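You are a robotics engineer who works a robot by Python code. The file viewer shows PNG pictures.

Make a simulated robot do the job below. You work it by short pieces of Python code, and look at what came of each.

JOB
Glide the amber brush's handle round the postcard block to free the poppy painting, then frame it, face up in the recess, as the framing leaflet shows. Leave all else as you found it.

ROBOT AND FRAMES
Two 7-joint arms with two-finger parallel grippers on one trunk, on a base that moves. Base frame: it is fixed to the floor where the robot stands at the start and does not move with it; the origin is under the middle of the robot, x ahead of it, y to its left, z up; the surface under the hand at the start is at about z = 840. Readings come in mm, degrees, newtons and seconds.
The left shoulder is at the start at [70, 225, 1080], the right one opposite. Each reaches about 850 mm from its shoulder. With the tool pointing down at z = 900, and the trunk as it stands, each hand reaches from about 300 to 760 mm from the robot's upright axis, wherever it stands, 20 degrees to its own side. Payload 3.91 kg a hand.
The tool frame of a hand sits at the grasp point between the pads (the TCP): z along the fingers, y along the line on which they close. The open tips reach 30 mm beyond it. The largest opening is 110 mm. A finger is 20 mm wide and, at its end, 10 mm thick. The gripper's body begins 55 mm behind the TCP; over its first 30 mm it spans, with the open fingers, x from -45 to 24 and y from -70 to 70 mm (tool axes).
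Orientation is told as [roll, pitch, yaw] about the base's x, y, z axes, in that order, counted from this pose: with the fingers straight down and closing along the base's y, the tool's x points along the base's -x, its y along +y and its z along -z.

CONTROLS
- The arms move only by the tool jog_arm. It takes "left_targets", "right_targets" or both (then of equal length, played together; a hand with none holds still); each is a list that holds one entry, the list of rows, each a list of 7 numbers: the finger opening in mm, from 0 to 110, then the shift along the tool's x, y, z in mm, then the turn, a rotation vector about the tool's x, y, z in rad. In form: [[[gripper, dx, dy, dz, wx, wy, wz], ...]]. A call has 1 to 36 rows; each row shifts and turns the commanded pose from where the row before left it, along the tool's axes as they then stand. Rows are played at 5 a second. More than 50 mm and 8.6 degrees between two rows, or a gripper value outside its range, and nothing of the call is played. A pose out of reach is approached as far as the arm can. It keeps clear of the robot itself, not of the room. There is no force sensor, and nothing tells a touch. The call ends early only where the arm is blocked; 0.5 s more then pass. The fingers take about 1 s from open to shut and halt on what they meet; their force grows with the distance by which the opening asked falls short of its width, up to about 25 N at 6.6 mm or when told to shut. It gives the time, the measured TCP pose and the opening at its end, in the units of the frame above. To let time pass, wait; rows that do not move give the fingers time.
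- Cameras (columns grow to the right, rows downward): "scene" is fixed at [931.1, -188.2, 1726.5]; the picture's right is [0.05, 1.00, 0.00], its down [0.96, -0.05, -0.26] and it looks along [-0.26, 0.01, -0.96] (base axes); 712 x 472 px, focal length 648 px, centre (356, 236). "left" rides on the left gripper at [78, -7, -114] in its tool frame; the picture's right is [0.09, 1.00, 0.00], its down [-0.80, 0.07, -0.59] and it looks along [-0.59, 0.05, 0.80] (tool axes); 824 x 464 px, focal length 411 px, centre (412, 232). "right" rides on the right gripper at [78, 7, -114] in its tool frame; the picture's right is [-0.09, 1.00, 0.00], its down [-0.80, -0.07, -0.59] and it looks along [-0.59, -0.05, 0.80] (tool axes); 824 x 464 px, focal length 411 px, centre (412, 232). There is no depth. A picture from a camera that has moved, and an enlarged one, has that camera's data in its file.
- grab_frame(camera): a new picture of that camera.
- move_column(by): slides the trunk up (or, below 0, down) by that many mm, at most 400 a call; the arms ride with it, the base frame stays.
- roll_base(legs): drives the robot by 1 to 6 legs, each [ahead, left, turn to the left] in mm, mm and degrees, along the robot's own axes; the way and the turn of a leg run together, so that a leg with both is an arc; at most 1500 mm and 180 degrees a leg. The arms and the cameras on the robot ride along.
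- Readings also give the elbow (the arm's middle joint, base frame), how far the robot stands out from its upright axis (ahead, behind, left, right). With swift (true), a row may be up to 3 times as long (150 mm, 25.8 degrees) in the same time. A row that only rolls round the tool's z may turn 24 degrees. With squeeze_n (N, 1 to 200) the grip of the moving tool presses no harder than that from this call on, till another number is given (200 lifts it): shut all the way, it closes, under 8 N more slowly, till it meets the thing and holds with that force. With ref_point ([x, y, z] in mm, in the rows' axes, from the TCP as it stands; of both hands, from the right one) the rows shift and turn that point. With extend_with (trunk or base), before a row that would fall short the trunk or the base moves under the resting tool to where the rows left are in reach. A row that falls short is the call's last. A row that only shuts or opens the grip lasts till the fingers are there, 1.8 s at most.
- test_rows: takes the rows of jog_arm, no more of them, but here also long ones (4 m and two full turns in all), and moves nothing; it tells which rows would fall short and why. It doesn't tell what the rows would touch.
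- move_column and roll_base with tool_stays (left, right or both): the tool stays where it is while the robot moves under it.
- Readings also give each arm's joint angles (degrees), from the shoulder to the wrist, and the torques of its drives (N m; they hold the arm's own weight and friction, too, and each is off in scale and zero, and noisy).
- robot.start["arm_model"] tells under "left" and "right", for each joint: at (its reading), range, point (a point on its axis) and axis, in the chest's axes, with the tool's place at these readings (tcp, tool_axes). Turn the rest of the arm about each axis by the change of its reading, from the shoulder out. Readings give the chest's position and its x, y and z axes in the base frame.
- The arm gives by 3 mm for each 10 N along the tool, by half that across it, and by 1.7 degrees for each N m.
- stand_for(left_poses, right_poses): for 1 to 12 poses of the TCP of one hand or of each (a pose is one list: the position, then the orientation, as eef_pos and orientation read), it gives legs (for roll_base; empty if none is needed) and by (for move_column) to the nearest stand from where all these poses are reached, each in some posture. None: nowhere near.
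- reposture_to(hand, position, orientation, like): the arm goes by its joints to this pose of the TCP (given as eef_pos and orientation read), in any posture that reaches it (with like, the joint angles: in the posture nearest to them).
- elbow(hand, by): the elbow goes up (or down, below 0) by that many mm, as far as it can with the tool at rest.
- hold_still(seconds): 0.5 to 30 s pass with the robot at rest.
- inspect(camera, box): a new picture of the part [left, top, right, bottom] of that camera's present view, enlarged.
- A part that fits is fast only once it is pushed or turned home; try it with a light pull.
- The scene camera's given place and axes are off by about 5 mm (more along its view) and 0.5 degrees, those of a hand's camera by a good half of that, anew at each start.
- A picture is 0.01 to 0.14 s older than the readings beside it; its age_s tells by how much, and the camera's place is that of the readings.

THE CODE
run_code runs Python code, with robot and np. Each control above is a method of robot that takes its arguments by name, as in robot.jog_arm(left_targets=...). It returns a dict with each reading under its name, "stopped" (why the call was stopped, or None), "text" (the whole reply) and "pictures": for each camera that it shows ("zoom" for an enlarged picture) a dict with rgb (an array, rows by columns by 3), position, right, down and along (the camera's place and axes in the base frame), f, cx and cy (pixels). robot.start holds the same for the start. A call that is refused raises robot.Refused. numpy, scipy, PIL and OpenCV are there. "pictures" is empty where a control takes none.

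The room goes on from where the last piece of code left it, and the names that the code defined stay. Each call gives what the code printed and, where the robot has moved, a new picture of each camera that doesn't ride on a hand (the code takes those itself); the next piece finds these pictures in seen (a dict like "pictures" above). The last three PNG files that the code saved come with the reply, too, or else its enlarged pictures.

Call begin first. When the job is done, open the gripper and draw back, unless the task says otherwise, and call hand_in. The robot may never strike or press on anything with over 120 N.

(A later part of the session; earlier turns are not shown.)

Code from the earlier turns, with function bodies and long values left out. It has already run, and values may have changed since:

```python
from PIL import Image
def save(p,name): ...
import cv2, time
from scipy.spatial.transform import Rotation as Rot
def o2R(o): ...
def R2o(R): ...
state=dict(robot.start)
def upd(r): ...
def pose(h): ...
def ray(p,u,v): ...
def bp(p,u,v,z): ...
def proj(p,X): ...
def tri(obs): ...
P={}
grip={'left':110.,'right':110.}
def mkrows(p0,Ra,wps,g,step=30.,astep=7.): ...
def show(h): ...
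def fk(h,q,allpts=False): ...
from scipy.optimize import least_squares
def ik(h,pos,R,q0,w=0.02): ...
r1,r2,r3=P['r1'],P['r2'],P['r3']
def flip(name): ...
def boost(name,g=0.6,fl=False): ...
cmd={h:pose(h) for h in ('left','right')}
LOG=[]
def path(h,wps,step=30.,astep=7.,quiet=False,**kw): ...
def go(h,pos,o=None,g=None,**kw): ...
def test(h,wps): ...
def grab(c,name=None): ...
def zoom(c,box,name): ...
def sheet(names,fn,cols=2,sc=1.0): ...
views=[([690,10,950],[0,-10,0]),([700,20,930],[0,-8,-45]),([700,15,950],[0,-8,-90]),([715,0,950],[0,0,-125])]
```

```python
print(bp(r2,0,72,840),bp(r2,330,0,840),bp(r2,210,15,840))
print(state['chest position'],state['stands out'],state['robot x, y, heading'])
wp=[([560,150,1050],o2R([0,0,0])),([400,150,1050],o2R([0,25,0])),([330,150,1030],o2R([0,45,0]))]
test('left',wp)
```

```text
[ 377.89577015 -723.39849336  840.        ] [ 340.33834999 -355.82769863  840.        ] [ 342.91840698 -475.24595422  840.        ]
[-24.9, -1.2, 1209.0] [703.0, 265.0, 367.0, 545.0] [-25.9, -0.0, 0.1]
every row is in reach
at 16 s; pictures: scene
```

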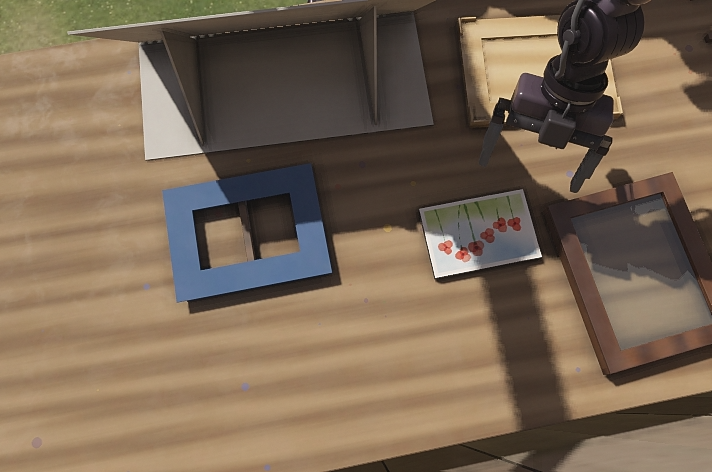

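```python
path('left',wp[:2]);grab('left','l6')
path('left',[([330,150,1030],o2R([0,45,0]))]);grab('left','l7')
```

```text
left [399.3, 150.0, 1050.6] [-0.1, 24.8, 0.2] err [-0.7  0.   0.6] [-0.1 -0.2  0.2] open 109.9 J [131.7, 20.0, -134.0, 95.6, -74.6, 58.3, 148.6]
left [331.2, 150.9, 1028.7] [0.0, 45.0, 0.0] err [ 1.2  0.9 -1.3] [0. 0. 0.] open 109.9 J [128.3, 15.5, -140.4, 98.9, -75.4, 73.1, 144.5]
at 20 s; pictures: scene, l6.png, l7.png
```

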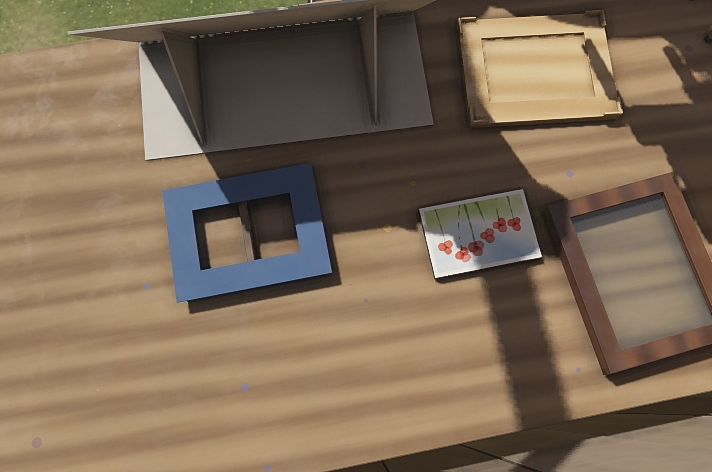

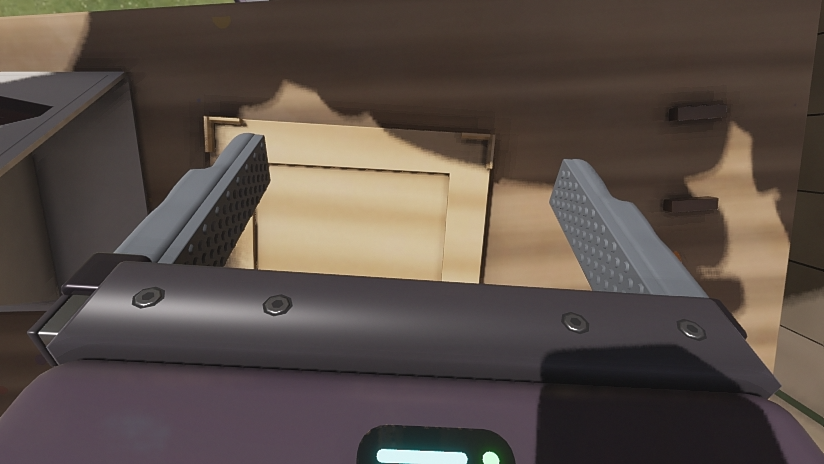

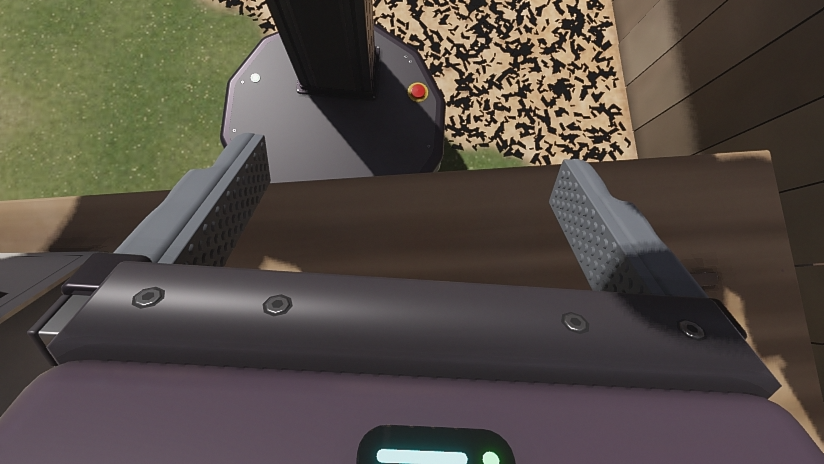

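```python
l7=P['l7']
print([bp(l7,u,v,840).round() for u,v in [(0,201),(300,181),(500,168),(769,151)]])
for z in (200,300): print(z,[bp(l7,u,v,z).round() for u,v in [(222,120),(444,110),(300,92),(376,97)]])
print(bp(P['l6'],697,113,850),bp(P['l6'],691,205,850))
wp=[([330,150,1030],o2R([0,75,0]))]
test('left',wp)
```

```text
[array([ 303., -152.,  840.]), array([270.,  71., 840.]), array([246., 233., 840.]), array([211., 471., 840.])]
200 [array([ -33., -277.,  200.]), array([-108.,  258.,  200.]), array([-122., -100.,  200.]), array([-126.,   87.,  200.])]
300 [array([   7., -233.,  300.]), array([-60., 247., 300.]), array([-73., -75., 300.]), array([-77.,  93., 300.])]
[328.72010833 385.15496365 850.        ] [403.16216194 396.8873336  850.        ]
left hand would fall short: row 1 (row 1: joint 3, 5 at its end (1 is at the shoulder); short by 1.0 mm and 23.0 degrees; no clear posture reaches the last pose from here; it does with the base 71.0 mm ahead and 71.0 to the left; it does with the tool turned by [-4.0, 0.0, 14.0] degrees about the base axes; with extend_with the robot looks for a place from which the rows are in reach)
at 20 s; pictures: scene
```

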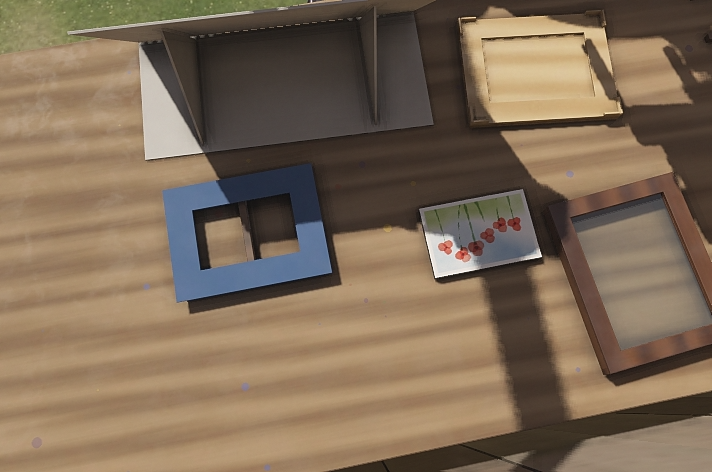

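```python
def base(legs,**kw):
    r=upd(robot.roll_base(legs=legs,**kw))
    for h in('left','right'): cmd[h]=pose(h)
    print('base',r['stopped'],r['robot x, y, heading'],r['left_eef_pos'],r['right_eef_pos']);return r
def column(by,**kw):
    r=upd(robot.move_column(by=by,**kw))
    for h in('left','right'): cmd[h]=pose(h)
    print('col',r['stopped'],r['chest position'],r['left_eef_pos'],r['right_eef_pos']);return r
go('left',[420,120,980],[0,0,0])
base([[-300,0,0]])
grab('left','l8');grab('right','r4')
```

```text
left [419.8, 121.6, 978.1] [0.1, -0.3, -0.1] err [-0.2  1.6 -1.9] [ 0.1 -0.3 -0.1] open 109.9 J [120.8, 30.0, -121.3, 110.2, -66.9, 19.2, 167.0]
base None [-332.0, -0.7, 0.1] [116.6, 122.1, 979.8] [141.6, -267.4, 1185.0]
at 25 s; pictures: scene, l8.png, r4.png
```

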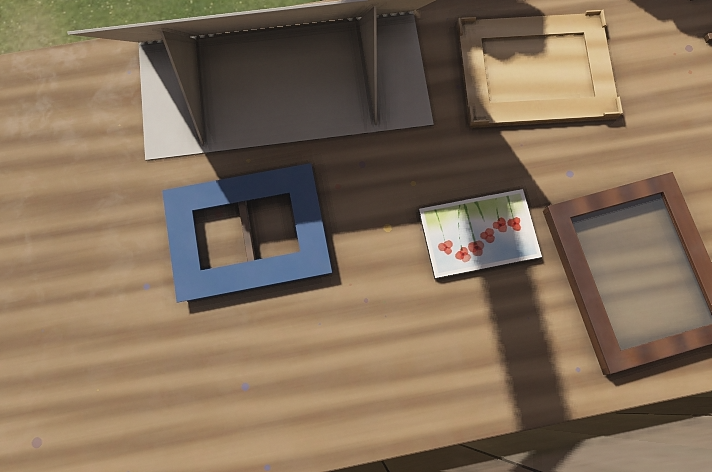

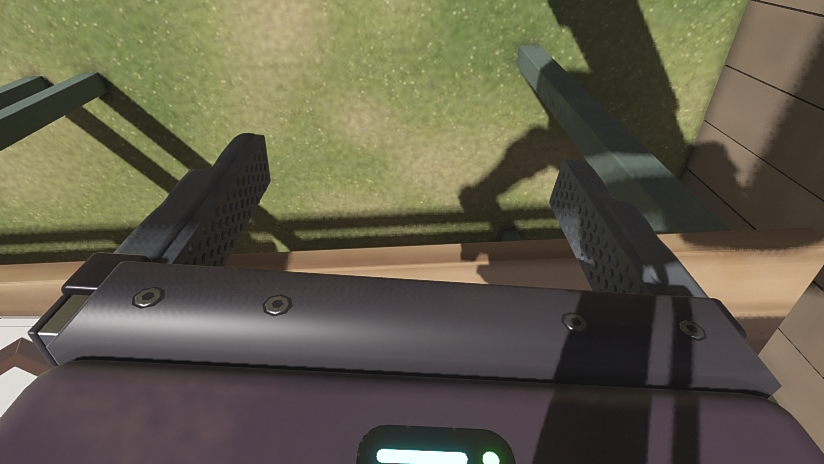

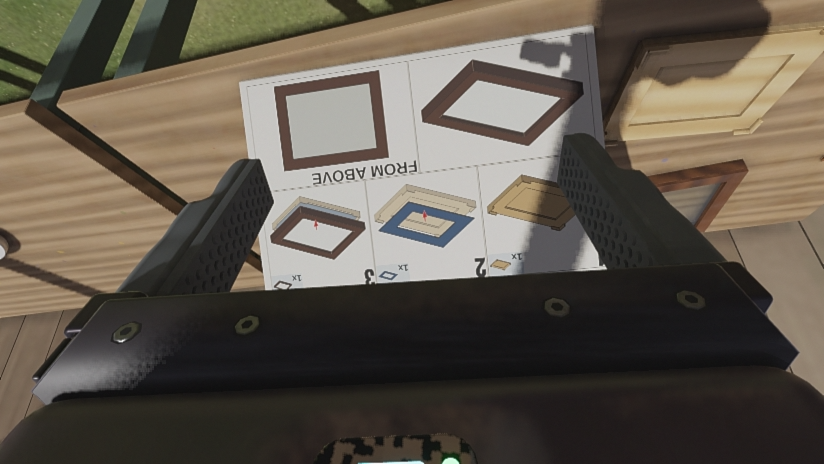

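```python
print(bp(P['l8'],528,55,0),bp(P['l8'],90,85,0))
go('left',cmd['left'][0]+[0,40,60])
go('right',cmd['right'][0]+[0,0,30])
t=state['time'];base([[380,0,0]]);print(state['time']-t)
t=state['time'];base([[100,0,0]]);print(state['time']-t)
grab('left','l9');grab('right','r5')
```

```text
[273.6917373  429.86226988   0.        ] [ 448.07649962 -697.85551668    0.        ]
left [117.5, 160.8, 1039.9] [0.0, -0.3, 0.1] err [ 0.9 -1.3  0.1] [-0.   0.2  0. ] open 109.9 J [129.8, 36.5, -121.0, 111.8, -73.1, 26.4, 160.6]
right [142.4, -267.2, 1214.5] [0.1, -26.0, 0.2] err [ 0.8  0.2 -0.5] [0.1 0.2 0.1] open 110.0 J [160.0, 53.8, -126.3, 114.3, -80.7, 22.5, 144.3]
base None [47.6, 1.4, 0.0] [496.2, 159.4, 1039.6] [519.8, -269.5, 1215.9]
3.099999999999998
base None [147.4, 1.5, -0.1] [598.5, 158.8, 1036.9] [623.0, -268.3, 1212.9]
1.8000000000000007
at 32 s; pictures: scene, l9.png, r5.png
```

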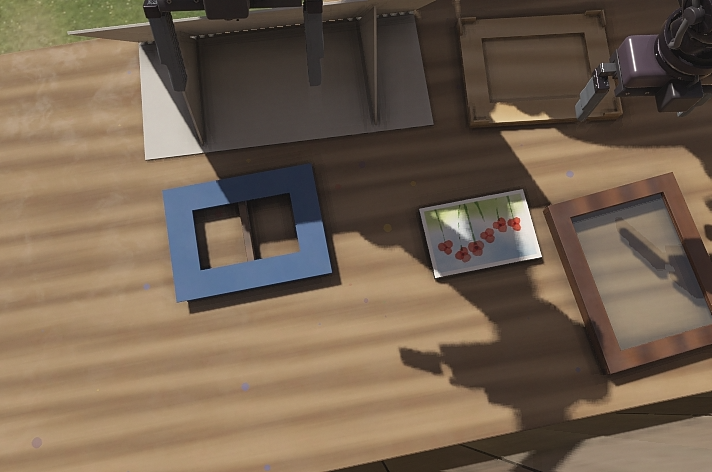

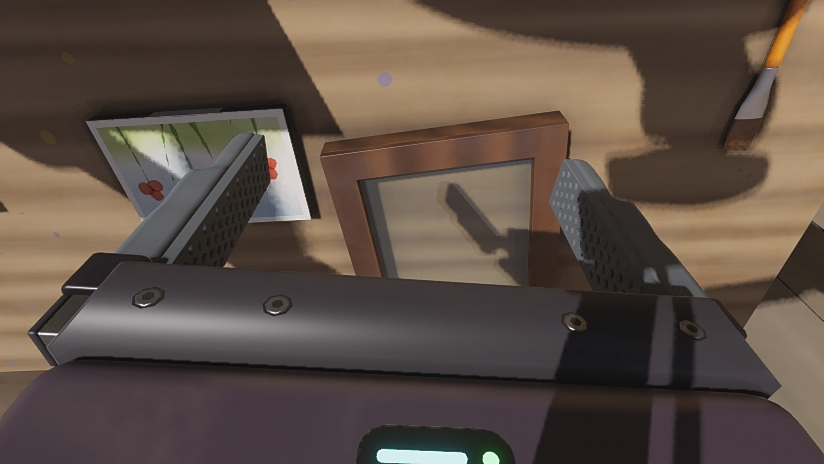

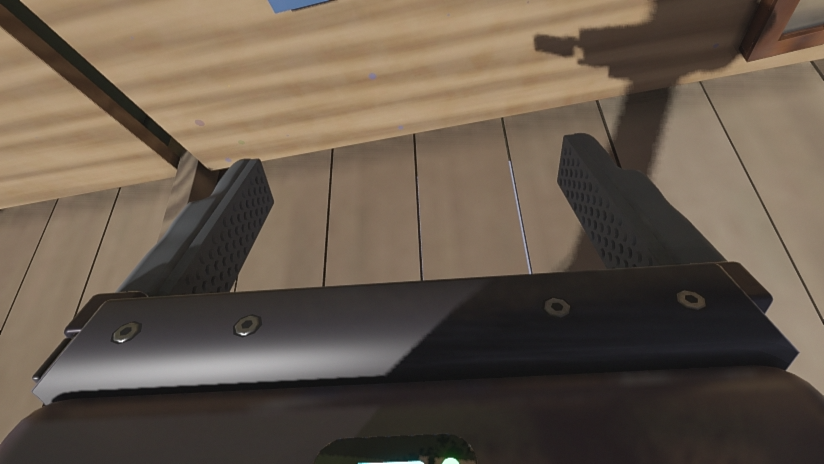

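```python
views=[([700,0,970],[0,0,9]),([700,0,970],[0,0,-36]),([700,0,970],[0,0,-81]),([700,0,970],[0,0,-126]),([700,0,970],[0,0,-171])]
test('left',[(p,o2R(o)) for p,o in views])
test('left',[([700,0,970],o2R([0,0,y])) for y in (9,30,50,70,90,110)])
```

```text
every row is in reach
left hand would fall short: row 2, 3, 4, 5, 6 (row 2: joint 5, 7 at its end (1 is at the shoulder); short by 1.0 mm and 7.0 degrees; another posture of the arm reaches the last pose; with extend_with the robot looks for a place from which the rows are in reach)
at 32 s; pictures: scene
```

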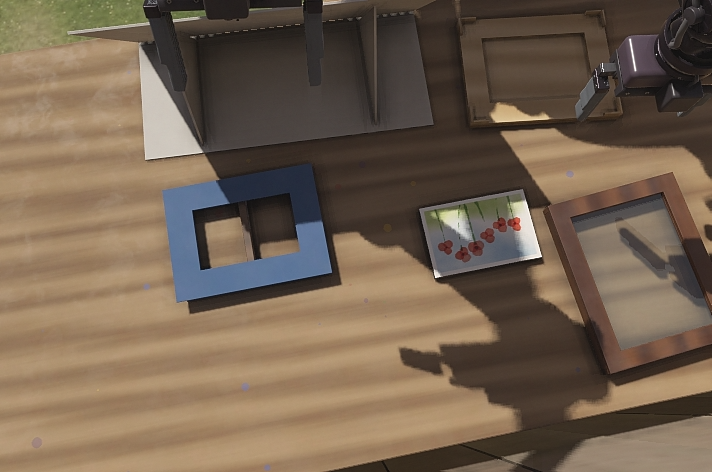

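```python
go('right',[640,-340,1220],[0,-10,0])
views=[([700,0,970],[0,0,9]),([700,0,970],[0,0,-36]),([700,0,970],[0,0,-81]),([700,0,970],[0,0,-126]),([700,0,970],[0,0,-171]),([700,0,970],[0,0,-216]),([700,0,970],[0,0,-261])]
for i,(p,o) in enumerate(views):
    r=go('left',p,o)
    if r['stopped']:break
    grab('left','c%d'%i)
sheet(['c%d'%j for j in range(i+1)],'cs.png',2,0.8)
```

```text
right [638.8, -341.0, 1219.9] [-0.2, -10.2, 0.2] err [-1.2 -1.  -0.1] [-0.2 -0.2  0.2] open 110.0 J [160.7, 41.7, -143.8, 91.9, -84.2, 40.2, 121.2]
left [699.4, 1.3, 972.1] [0.1, 0.2, 9.0] err [-0.6  1.3  2.1] [ 0.1  0.2 -0. ] open 109.9 J [111.0, 1.2, -120.0, 70.0, -69.1, 29.6, 167.8]
left [699.0, 1.1, 972.2] [0.3, 0.1, -35.9] err [-1.   1.1  2.2] [ 0.3 -0.1  0.1] open 109.9 J [114.5, -0.6, -125.9, 72.0, -62.7, 33.9, 127.2]
left [699.1, 0.1, 972.8] [0.1, 0.3, -81.0] err [-0.9  0.1  2.8] [ 0.3 -0.1 -0. ] open 109.9 J [117.6, -2.0, -130.7, 74.0, -56.6, 37.2, 86.3]
left [699.0, 0.4, 972.4] [0.0, 0.2, -125.9] err [-1.   0.4  2.4] [ 0.2 -0.1  0.1] open 109.9 J [118.1, -2.0, -131.3, 74.5, -55.6, 37.5, 42.0]
left [699.2, 1.0, 973.2] [-0.1, 0.0, -170.9] err [-0.8  1.   3.2] [0.1 0.  0.1] open 109.9 J [118.3, -2.5, -131.9, 74.2, -54.9, 38.1, -2.7]
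left [698.3, 1.4, 971.1] [0.1, -0.1, 144.0] err [-1.7  1.4  1.1] [-0.   0.1  0. ] open 109.9 J [117.3, -1.5, -130.1, 73.9, -57.2, 37.0, -49.4]
left [699.7, 0.2, 972.8] [-0.1, -0.3, 99.1] err [-0.3  0.2  2.8] [ 0.3 -0.1  0.1] open 109.9 J [117.7, -2.1, -130.8, 73.9, -56.5, 37.3, -93.8]
at 47 s; pictures: scene, c5.png, c6.png, cs.png
```

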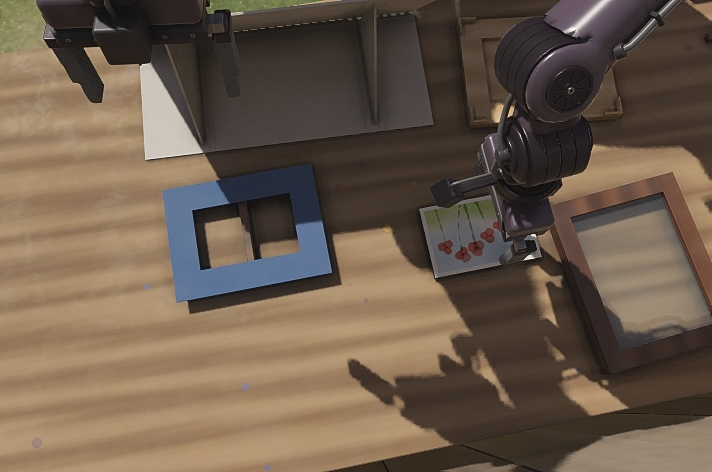

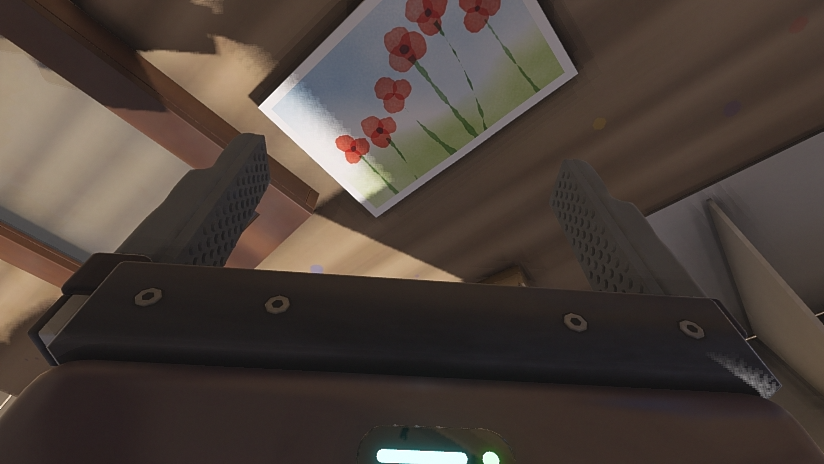

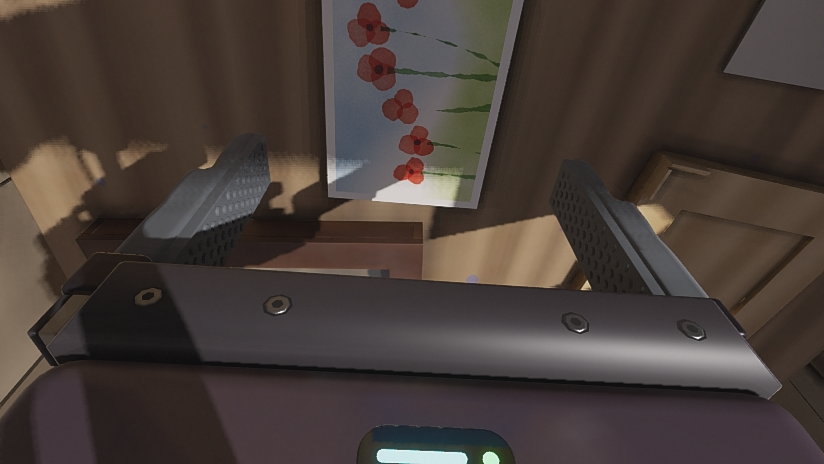

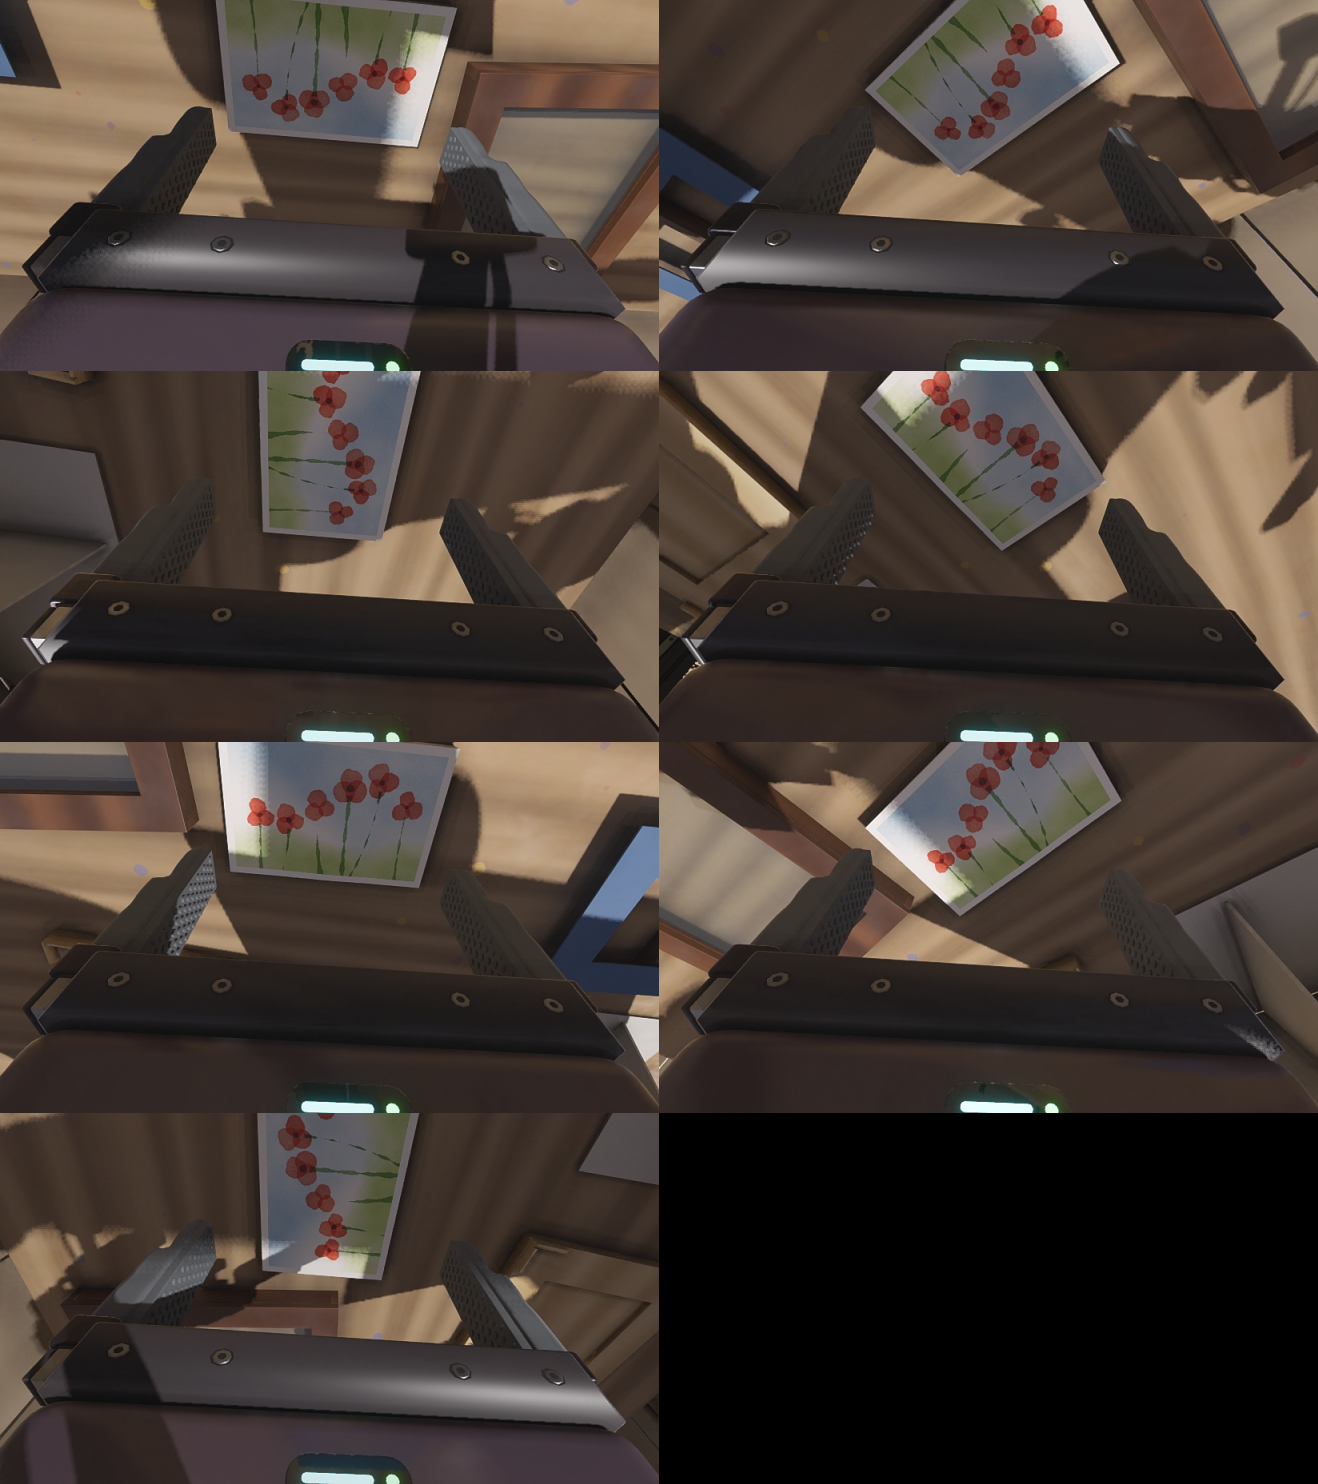

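```python
off=np.mean([l[2][0]-l[1][0] for l in LOG[-7:]],0);print(off)
cmd['left']=(cmd['left'][0]+off,cmd['left'][1])
for i in range(7): P['c%d'%i]['cmd']=(P['c%d'%i]['cmd'][0]+off,P['c%d'%i]['cmd'][1])
path('left',[([700,0,970],o2R([0,0,-171])),([700,0,970],o2R([0,0,-81]))],quiet=True)
views=[([700,30,930],[0,-25,-81]),([700,60,1050],[0,-5,-81]),([660,0,1040],[0,-5,0]),([680,0,920],[0,-25,0]),([690,20,940],[-20,-10,-10]),([680,0,940],[0,15,0])]
for i,(p,o) in enumerate(views):
    r=go('left',p,o)
    if r['stopped']:break
    grab('left','c%d'%(i+7))
sheet(['c%d'%j for j in range(7,i+8)],'cs.png',2,0.8)
```

```text
[-0.9         0.78571429  2.37142857]
left [700.6, 30.3, 930.0] [-0.1, -25.1, -81.1] err [0.6 0.3 0. ] [-0.1  0.1 -0.1] open 109.9 J [98.0, 28.4, -109.1, 86.6, -51.0, 16.6, 72.3]
left [699.7, 59.2, 1050.0] [0.2, -4.9, -81.1] err [-0.3 -0.8  0. ] [ 0.1 -0.2 -0.1] open 109.9 J [119.1, 15.2, -116.0, 79.3, -72.5, 32.1, 72.9]
left [660.5, 0.4, 1039.4] [0.2, -5.1, -0.1] err [ 0.5  0.4 -0.6] [ 0.2 -0.1 -0.1] open 109.9 J [119.8, 7.8, -112.4, 85.9, -73.1, 25.4, 167.2]
left [679.6, 0.1, 919.9] [0.1, -24.9, 0.0] err [-0.4  0.1 -0.1] [0.1 0.1 0. ] open 109.9 J [102.5, 10.9, -112.6, 94.1, -66.0, -14.1, 172.9]
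left [690.4, 20.3, 939.5] [-20.1, -10.4, -10.2] err [ 0.4  0.3 -0.5] [-0.2 -0.4 -0.2] open 109.9 J [97.8, 27.9, -104.7, 90.1, -56.4, 10.7, 143.4]
left [678.4, -0.1, 939.2] [0.0, 15.0, -0.1] err [-1.6 -0.1 -0.8] [-0.  -0.  -0.1] open 109.9 J [102.0, -6.5, -121.4, 51.6, -80.5, 41.9, 144.2]
at 65 s; pictures: scene, c11.png, c12.png, cs.png
```

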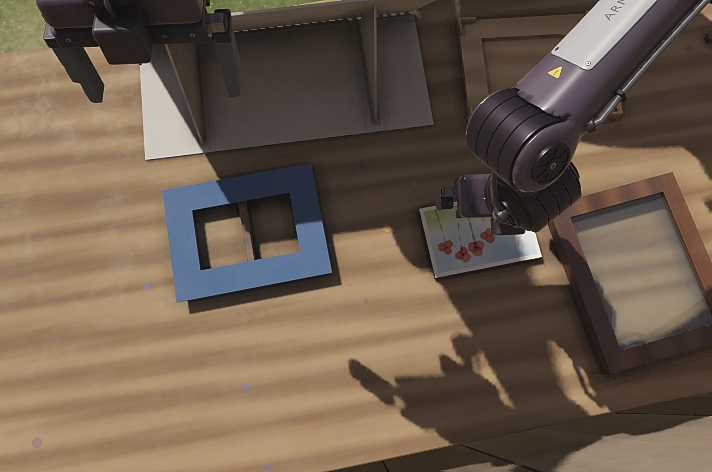

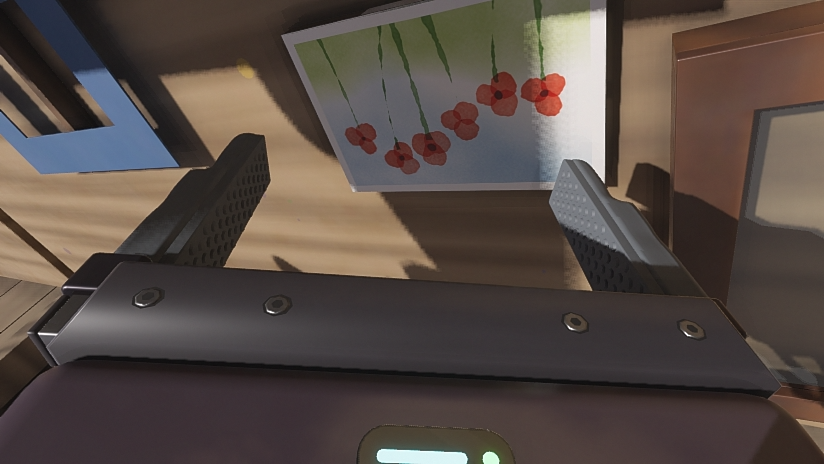

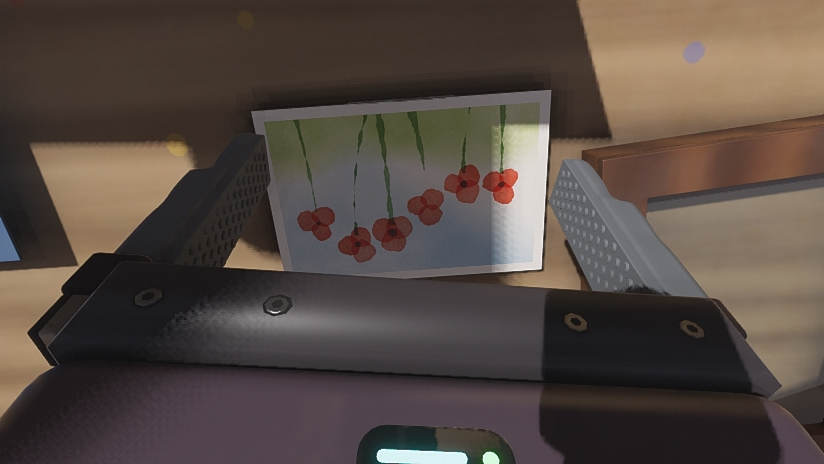

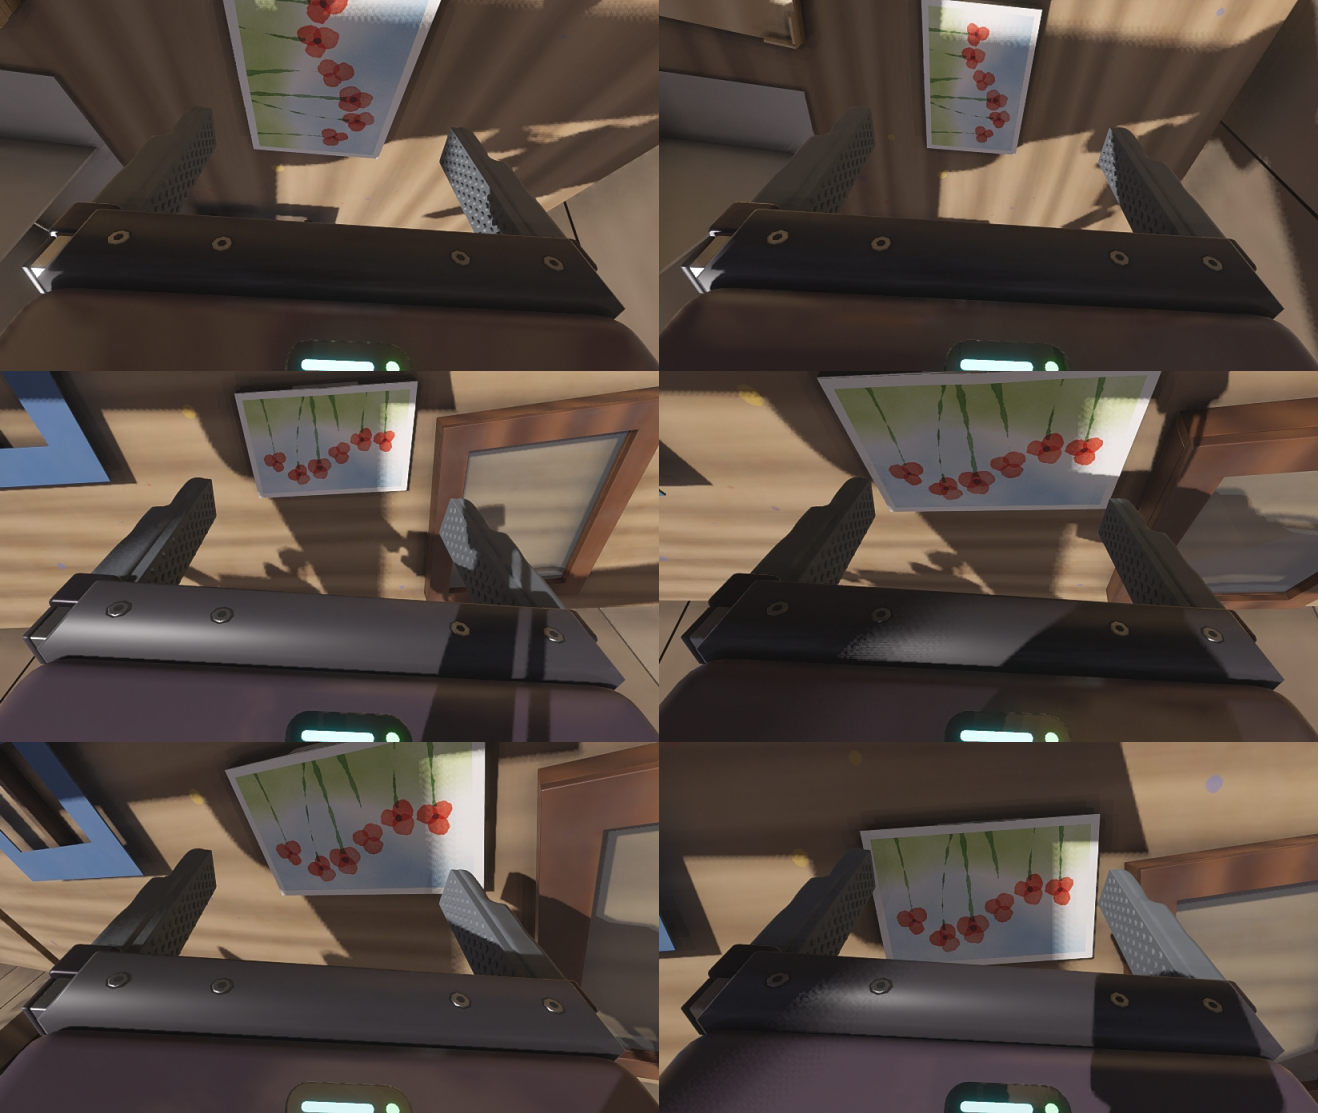

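```python
def mount_of(p):
    t,R=p['tool']; Rc=np.stack([p['right'],p['down'],p['along']],1)
    return R.T@(np.array(p['position'])-t), R.T@Rc
def orth(M):
    U,_,V=np.linalg.svd(M);return U@V
ms=[mount_of(P['c%d'%i]) for i in range(13)]
MN={'left':(np.mean([m[0] for m in ms],0),orth(np.mean([m[1] for m in ms],0)))}
print(MN, np.std([m[0] for m in ms],0))
obs={'A':[('c5',577,73),('c11',282,35),('c12',252,111),('l5',205,126)],'B':[('c5',375,216),('c6',476,208),('c12',551,90),('l5',443,39)],'C':[('c5',258,106),('c6',329,196),('c12',542,269),('l5',495,166)],'D':[('c11',354,192),('l5',307,209),('c2',477,211),('c1',376,219)]}
COR={}
for k,v in obs.items():
    COR[k],e=tri([(P[n],u,w) for n,u,w in v]);print(k,COR[k].round(1),e)
print([np.linalg.norm(COR[a]-COR[b]) for a,b in('AB','BC','CD','DA')])
```

```text
{'left': (array([  78.45423052,   -7.13422108, -113.76988102]), array([[ 8.79671822e-02, -8.01407240e-01, -5.91614917e-01],
       [ 9.96123373e-01,  7.07841047e-02,  5.22286902e-02],
       [ 2.04817435e-05, -5.93915858e-01,  8.04527161e-01]]))} [0.92376615 1.01709047 0.7838991 ]
A [659.6 -83.4 848.1] [[-2.6, 2.2], [-1.6, 2.4], [-2.2, 1.5], [-0.6, -3.0]]
B [637.   68.  847.2] [[-0.8, 1.3], [-1.4, 2.9], [-5.0, 1.7], [-2.0, -3.1]]
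C [737.8  83.  848. ] [[-1.1, 2.0], [-1.9, 3.3], [-5.1, -0.0], [-1.0, -2.2]]
D [756.3 -63.  852.2] [[0.4, 0.6], [2.2, -1.1], [-2.8, -0.1], [-0.8, 2.8]]
[np.float64(153.13490313806597), np.float64(101.94888047057012), np.float64(147.20923698106498), np.float64(98.93528586105317)]
at 65 s; pictures: none, as the robot has not moved
```

```python
MC={'left':(MN['left'][0].copy(),MN['left'][1].copy())}
def cam(p,h='left',M=None,tool=None):
    t,R=p['cmd'] if tool is None else tool
    m=MC[h] if M is None else M
    Rc=R@m[1]
    return dict(position=t+R@m[0],right=Rc[:,0],down=Rc[:,1],along=Rc[:,2],f=p['f'],cx=p['cx'],cy=p['cy'],rgb=p['rgb'])
def rect(c,ctr,ang,w,hh,sc=4,interp=cv2.INTER_CUBIC):
    # plane picture: columns along the long axis e2 (+y-ish), rows along e1 (+x-ish), as the scene camera sees it
    e1=np.array([np.cos(np.radians(ang)),np.sin(np.radians(ang)),0]);e2=np.array([-e1[1],e1[0],0])
    uu,vv=np.meshgrid((np.arange(int(w*sc))+.5)/sc-w/2,(np.arange(int(hh*sc))+.5)/sc-hh/2)
    X=np.array(ctr)+uu[...,None]*e2+vv[...,None]*e1
    uv=(proj(c,X)-0.5).astype(np.float32)
    im=cv2.remap(c['rgb'],uv[...,0],uv[...,1],interp)
    ok=(uv[...,0]>1)&(uv[...,1]>1)&(uv[...,0]<c['rgb'].shape[1]-2)&(uv[...,1]<c['rgb'].shape[0]-2)
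    return im,ok,X
def chroma(im):
    f=im.astype(np.float32)+5
    return np.clip((f[...,0]-f[...,1])/f.sum(-1)-0.04,0,0.16)
ctr=np.array([698.5,0,849.]);ang=8.6
ref,ok,Xr=rect(cam(P['c12']),ctr,ang,180,130)
Image.fromarray(ref).save('ref.png')
Image.fromarray((chroma(ref)*1500).clip(0,255).astype(np.uint8)).save('refc.png')
```

```text
at 65 s; pictures: ref.png, refc.png
```

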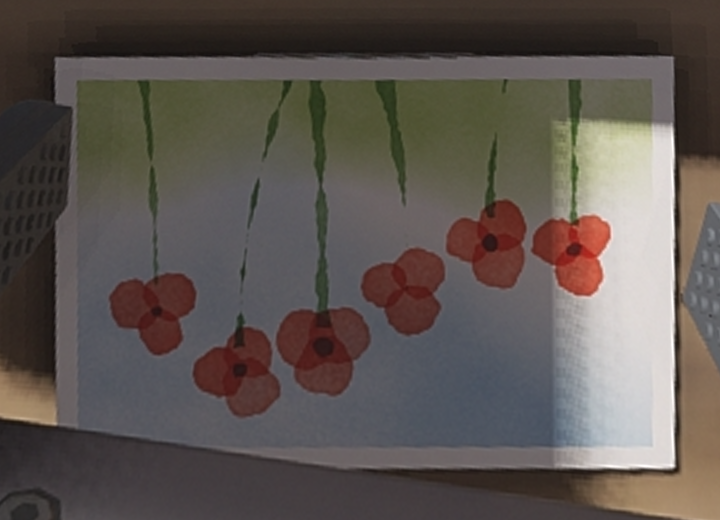

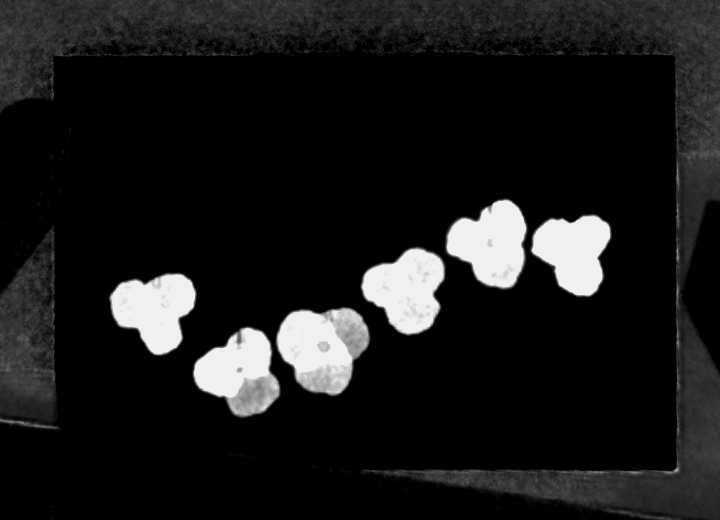

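```python
from scipy import ndimage as ndi
def blobs(c,ctr,ang,w=180,hh=130):
    im,ok,X=rect(c,ctr,ang,w,hh)
    m=(chroma(im)>0.075)&ok
    m=ndi.binary_fill_holes(ndi.binary_opening(m,iterations=2))
    lab,n=ndi.label(m);out=[]
    for i in range(1,n+1):
        mm=lab==i;a=mm.sum()/16
        if 180<a<520 and ok[ndi.binary_dilation(mm,iterations=3)].all(): out.append((X[mm].mean(0),a))
    return out
rb=sorted(blobs(cam(P['c12']),ctr,ang),key=lambda b:b[0][1]);print([(b[0].round(1),b[1]) for b in rb])
OB=[]
for n in ['c%d'%i for i in range(13)]:
    c=cam(P[n]);bl=blobs(c,ctr,ang);k=[]
    for X,a in bl:
        d=[np.linalg.norm(X-b[0]) for b in rb];j=int(np.argmin(d))
        if d[j]<9 and abs(a/rb[j][1]-1)<0.15: OB.append((n,j,proj(c,X)));k.append(j)
    print(n,k)
for j,k in enumerate('ABCD'):
    for n,u,v in obs[k]:
        if n[0]=='c' and n not in('c1','c2'): OB.append((n,6+j,np.array([u+.5,v+.5])))
names=sorted(set(o[0] for o in OB))
X0=np.array([b[0] for b in rb]+[COR[k] for k in 'ABCD'])
def unpack(x):
    M=(MN['left'][0]+x[:3],MN['left'][1]@Rot.from_rotvec(np.radians(x[3:6])).as_matrix())
    X=np.c_[x[7:27].reshape(10,2),np.full(10,x[6])]
    return M,X,x[27:27+6*len(names)].reshape(-1,6),x[-2:]
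def res(x):
    M,X,D,kk=unpack(x);r=[]
    cs={}
    for i,n in enumerate(names):
        t,R=P[n]['cmd'];cs[n]=cam(P[n],M=M,tool=(t+D[i,:3],Rot.from_rotvec(np.radians(D[i,3:])).as_matrix()@R))
    for n,j,uv in OB:
        q=proj(cs[n],X[j])-[412,232];q=q*(1+kk[0]+kk[1]*(q@q)/411**2)+[412,232]
        r+=list((q-uv)/(0.3 if j<6 else 0.8))
    return np.r_[r,x[:3]/3,x[3:6]/0.3,(D[:,:3]/0.3).ravel(),(D[:,3:]/0.1).ravel(),kk/[KS,KS]]
for KS in (1e-6,0.05):
    x0=np.r_[np.zeros(6),849,X0[:,:2].ravel(),np.zeros(6*len(names)),0,0]
    so=least_squares(res,x0);M,X,D,kk=unpack(so.x)
    print(so.cost,len(OB),'mount',so.x[:6].round(2),'z',so.x[6],kk);print(X.round(1));print(D.round(2))
    print([np.linalg.norm(X[6+a]-X[6+(a+1)%4]).round(1) for a in range(4)], np.sqrt(np.diag(np.linalg.inv(so.jac.T@so.jac)))[:7])
```

```text
[(array([718.4, -48.9, 849. ]), np.float64(288.625)), (array([731. , -25.4, 849. ]), np.float64(309.5)), (array([721.5,  -5.9, 849. ]), np.float64(362.1875)), (array([704.1,  12.7, 849. ]), np.float64(301.125)), (array([689.6,  31.9, 849. ]), np.float64(302.5625)), (array([688.5,  52.6, 849. ]), np.float64(273.5))]
c0 [4, 5, 3, 0, 2, 1]
c1 [4, 5, 3, 0, 2, 1]
c2 [4, 3, 0, 2, 1]
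c3 [4, 3, 0, 2, 1]
c4 [4, 5, 3, 0, 2, 1]
c5 [4, 5, 3, 2]
c6 [4, 5, 3, 2]
c7 [4, 3, 0, 2, 1]
c8 [4, 5, 3, 0, 2, 1]
c9 [4, 5, 3, 0, 2, 1]
c10 [4, 5, 3, 0, 2, 1]
c11 [4, 5, 3, 0, 2, 1]
c12 [4, 5, 3, 0, 2, 1]
29.166768299957237 81 mount [-3.2   0.51  2.38 -0.22 -0.31  0.14] z 852.7429948914431 [2.86949878e-10 1.66454585e-10]
[[718.1 -48.8 852.7]
 [730.4 -26.2 852.7]
 [721.3  -7.2 852.7]
 [704.6  10.9 852.7]
 [690.6  29.6 852.7]
 [689.7  49.5 852.7]
 [661.6 -81.  852.7]
 [640.   66.4 852.7]
 [738.   80.9 852.7]
 [759.9 -65.3 852.7]]
[[-0.09 -0.4  -0.24 -0.08  0.03 -0.04]
 [-0.01  0.06 -0.17  0.03  0.01  0.03]
 [-0.11  0.2   0.04  0.02  0.01  0.01]
 [ 0.13  0.27  0.4  -0.01 -0.04 -0.08]
 [-0.46 -0.45 -0.43 -0.08  0.11 -0.08]
 [-0.07  0.07 -0.04  0.02  0.02  0.06]
 [ 0.    0.09 -0.03  0.03  0.    0.03]
 [ 0.21 -0.06 -0.05  0.   -0.04  0.06]
 [-0.43  0.06  0.09  0.02  0.1   0.01]
 [ 0.27  0.33  0.28  0.12 -0.06 -0.02]
 [ 0.45  0.09  0.14 -0.03 -0.08  0.06]
 [ 0.21 -0.2   0.08 -0.08 -0.08  0.03]
 [-0.08 -0.06 -0.09 -0.01  0.04 -0.02]]
[np.float64(149.0), np.float64(99.1), np.float64(147.9), np.float64(99.5)] [0.59481967 0.500631   0.89886875 0.10400299 0.14403688 0.17456773
 0.58596348]
25.148941124918505 81 mount [-2.3   0.43  0.82  0.02 -0.32  0.16] z 852.8815870882875 [0.0187057  0.01740984]
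[[717.8 -48.2 852.9]
 [729.9 -25.9 852.9]
 [721.   -7.2 852.9]
 [704.5  10.7 852.9]
 [690.7  29.2 852.9]
 [689.8  48.9 852.9]
 [662.1 -79.8 852.9]
 [640.8  65.6 852.9]
 [737.4  79.8 852.9]
 [758.9 -64.4 852.9]]
[[-0.19 -0.4  -0.26 -0.08  0.05 -0.05]
 [-0.11  0.1  -0.15  0.03  0.03  0.04]
 [-0.01  0.21  0.01  0.03 -0.    0.01]
 [ 0.17  0.3   0.33  0.01 -0.05 -0.07]
 [-0.1  -0.41 -0.35 -0.07  0.04 -0.08]
 [-0.11  0.13 -0.03  0.03  0.03  0.06]
 [ 0.    0.12 -0.05  0.03  0.    0.03]
 [ 0.23 -0.06 -0.09  0.   -0.05  0.06]
 [-0.43  0.    0.1   0.01  0.1   0.01]
 [ 0.22  0.27  0.29  0.11 -0.04 -0.03]
 [ 0.4  -0.05  0.18 -0.03 -0.06  0.05]
 [ 0.12 -0.16  0.12 -0.08 -0.05  0.01]
 [-0.21 -0.06 -0.08 -0.01  0.08 -0.02]]
[np.float64(147.0), np.float64(97.7), np.float64(145.8), np.float64(98.0)] [0.67839773 0.50536982 1.09304139 0.142226   0.14396357 0.17563636
 0.58805095]
at 65 s; pictures: none, as the robot has not moved
```

```python
KS=1e-6
so=least_squares(res,x0);M,X,D,kk=unpack(so.x);MC['left']=M;PX=X.copy()
BLK=dict(c=np.array([699.9,0.25,852.7]),a=8.4)
wp=[([640,200,1000],o2R([0,0,-40])),([500,380,960],o2R([0,-10,-81])),([470,385,920],o2R([0,-30,-81]))]
test('left',wp)
```

```text
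left hand would fall short: row 2, 3 (row 2: joint 3, 5 at its end (1 is at the shoulder); short by 27.0 mm and 5.0 degrees; another posture of the arm reaches the last pose; with extend_with the robot looks for a place from which the rows are in reach)
at 65 s; pictures: scene
```

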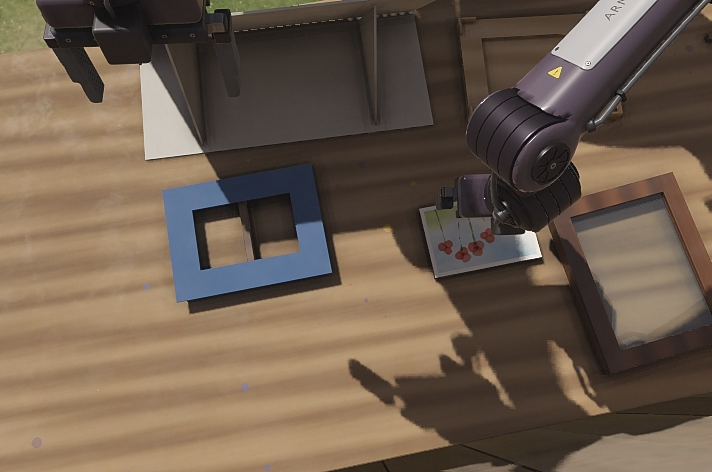

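```python
go('left',[680,220,1000],[0,0,-40])
CM={h:cmd[h] for h in cmd}
base([[-150,0,0]])
wp=[([500,380,980],o2R([0,-10,-81])),([470,385,920],o2R([0,-30,-81]))]
test('left',wp)
```

```text
left [680.9, 219.8, 1000.4] [0.0, 0.0, -40.0] err [ 0.9 -0.2  0.4] [0. 0. 0.] open 109.9 J [125.0, 32.8, -132.2, 92.5, -67.1, 27.7, 104.6]
base None [-5.7, -0.0, -0.2] [532.1, 220.0, 1000.3] [490.2, -339.5, 1220.2]
every row is in reach
at 69 s; pictures: scene
```

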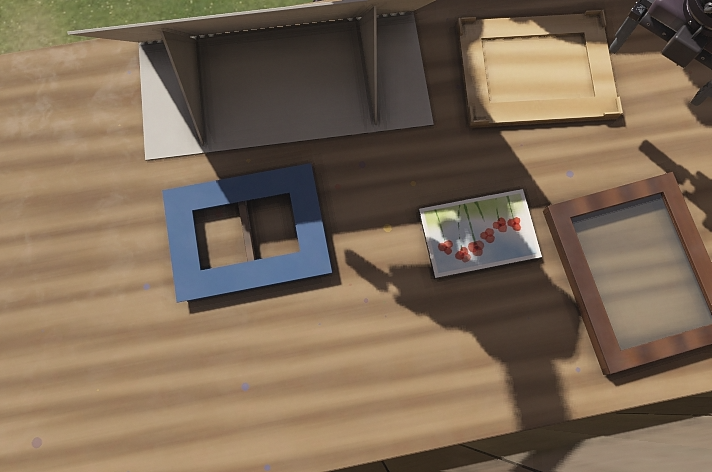

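```python
EP={h:dict(res=[np.zeros(6)],pics=[]) for h in cmd}
def reset(h):
    cmd[h]=pose(h);EP[h]=dict(res=[np.zeros(6)],pics=[])
def recal(h):
    m=np.mean(EP[h]['res'],0);dR=Rot.from_rotvec(np.radians(m[3:])).as_matrix()
    cmd[h]=(cmd[h][0]+m[:3],dR@cmd[h][1])
    for p in EP[h]['pics']: p['cmd']=(p['cmd'][0]+m[:3],dR@p['cmd'][1])
    EP[h]['res']=[r-m for r in EP[h]['res']]
    print('recal',h,m.round(2),len(EP[h]['res']))
def note_pose(h,quiet=False):
    pm,Rm=pose(h)
    e=pm-cmd[h][0];er=np.degrees(Rot.from_matrix(Rm@cmd[h][1].T).as_rotvec())
    EP[h]['res'].append(np.r_[e,er])
    if not quiet: print(h,state[h+'_eef_pos'],state[h+'_orientation'],'err',e.round(1),er.round(1),'open',state[h+'_opening'],'J',np.round(state[h+'_joint angles']).astype(int).tolist())
def path(h,wps,step=30.,astep=7.,quiet=False,**kw):
    p,R=cmd[h]
    rows,g=mkrows(p,R,wps,grip[h],step,astep)
    ok=True
    for i in range(0,len(rows),36):
        r=upd(robot.jog_arm(**{h+'_targets':[rows[i:i+36]]},**kw))
        if r['stopped']:
            print('STOPPED',r['stopped']);ok=False;break
    grip[h]=g
    if ok: cmd[h]=(np.array(wps[-1][0],float),wps[-1][1].copy())
    else: reset(h)
    note_pose(h,quiet and ok)
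    return r
def _tag(p,c):
    if c!='scene':
        p['tool']=pose(c);p['cmd']=cmd[c];p['q']=state[c+'_joint angles'];p['hand']=c;EP[c]['pics'].append(p)
def grab(c,name=None):
    p=robot.grab_frame(camera=c)['pictures'][c];_tag(p,c)
    if name: P[name]=p; save(p,name+'.png')
    return p
def zoom(c,box,name):
    p=robot.inspect(camera=c,box=[int(round(b)) for b in box])['pictures']['zoom'];_tag(p,c)
    P[name]=p; save(p,name+'.png'); return p
def C(n):
    p=P[n] if isinstance(n,str) else n
    return cam(p,p.get('hand','left')) if 'cmd' in p and p.get('hand','left') in MC else p
def now(h):
    return cam(dict(cmd=cmd[h],f=410.6,cx=412,cy=232,rgb=None),h)
def zat(h,X,w,name):
    u,v=proj(now(h) if h!='scene' else SC,X);W,H=(824,464) if h!='scene' else (712,472)
    hh=w*H/W;l=np.clip(u-w/2,0,W-w);t=np.clip(v-hh/2,0,H-hh)
    return zoom(h,[l,t,l+w,t+hh],name)
def base(legs,**kw):
    r=upd(robot.roll_base(legs=legs,**kw))
    for h in('left','right'): reset(h)
    print('base',r['stopped'],r['robot x, y, heading'],r['left_eef_pos'],r['right_eef_pos']);return r
def column(by,**kw):
    r=upd(robot.move_column(by=by,**kw))
    for h in('left','right'): reset(h)
    print('col',r['stopped'],r['chest position'],r['left_eef_pos'],r['right_eef_pos']);return r
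SC=P['s0']
go('left',[540,400,960],[0,-10,-81]);grab('left','b1')
go('left',[470,385,915],[0,-35,-81]);grab('left','b2')
zat('left',[455,399,843],130,'bz1')
```

```text
left [540.2, 399.4, 960.1] [-0.2, -9.7, -81.0] err [ 0.2 -0.6  0.1] [ 0.3  0.2 -0. ] open 109.9 J [118, 54, -132, 76, -70, 28, 30]
left [469.6, 385.9, 915.7] [0.1, -35.2, -81.2] err [-0.4  0.9  0.7] [-0.2 -0.1 -0.1] open 109.9 J [109, 76, -126, 87, -59, 38, 25]
at 73 s; pictures: scene, b1.png, b2.png, bz1.png
```

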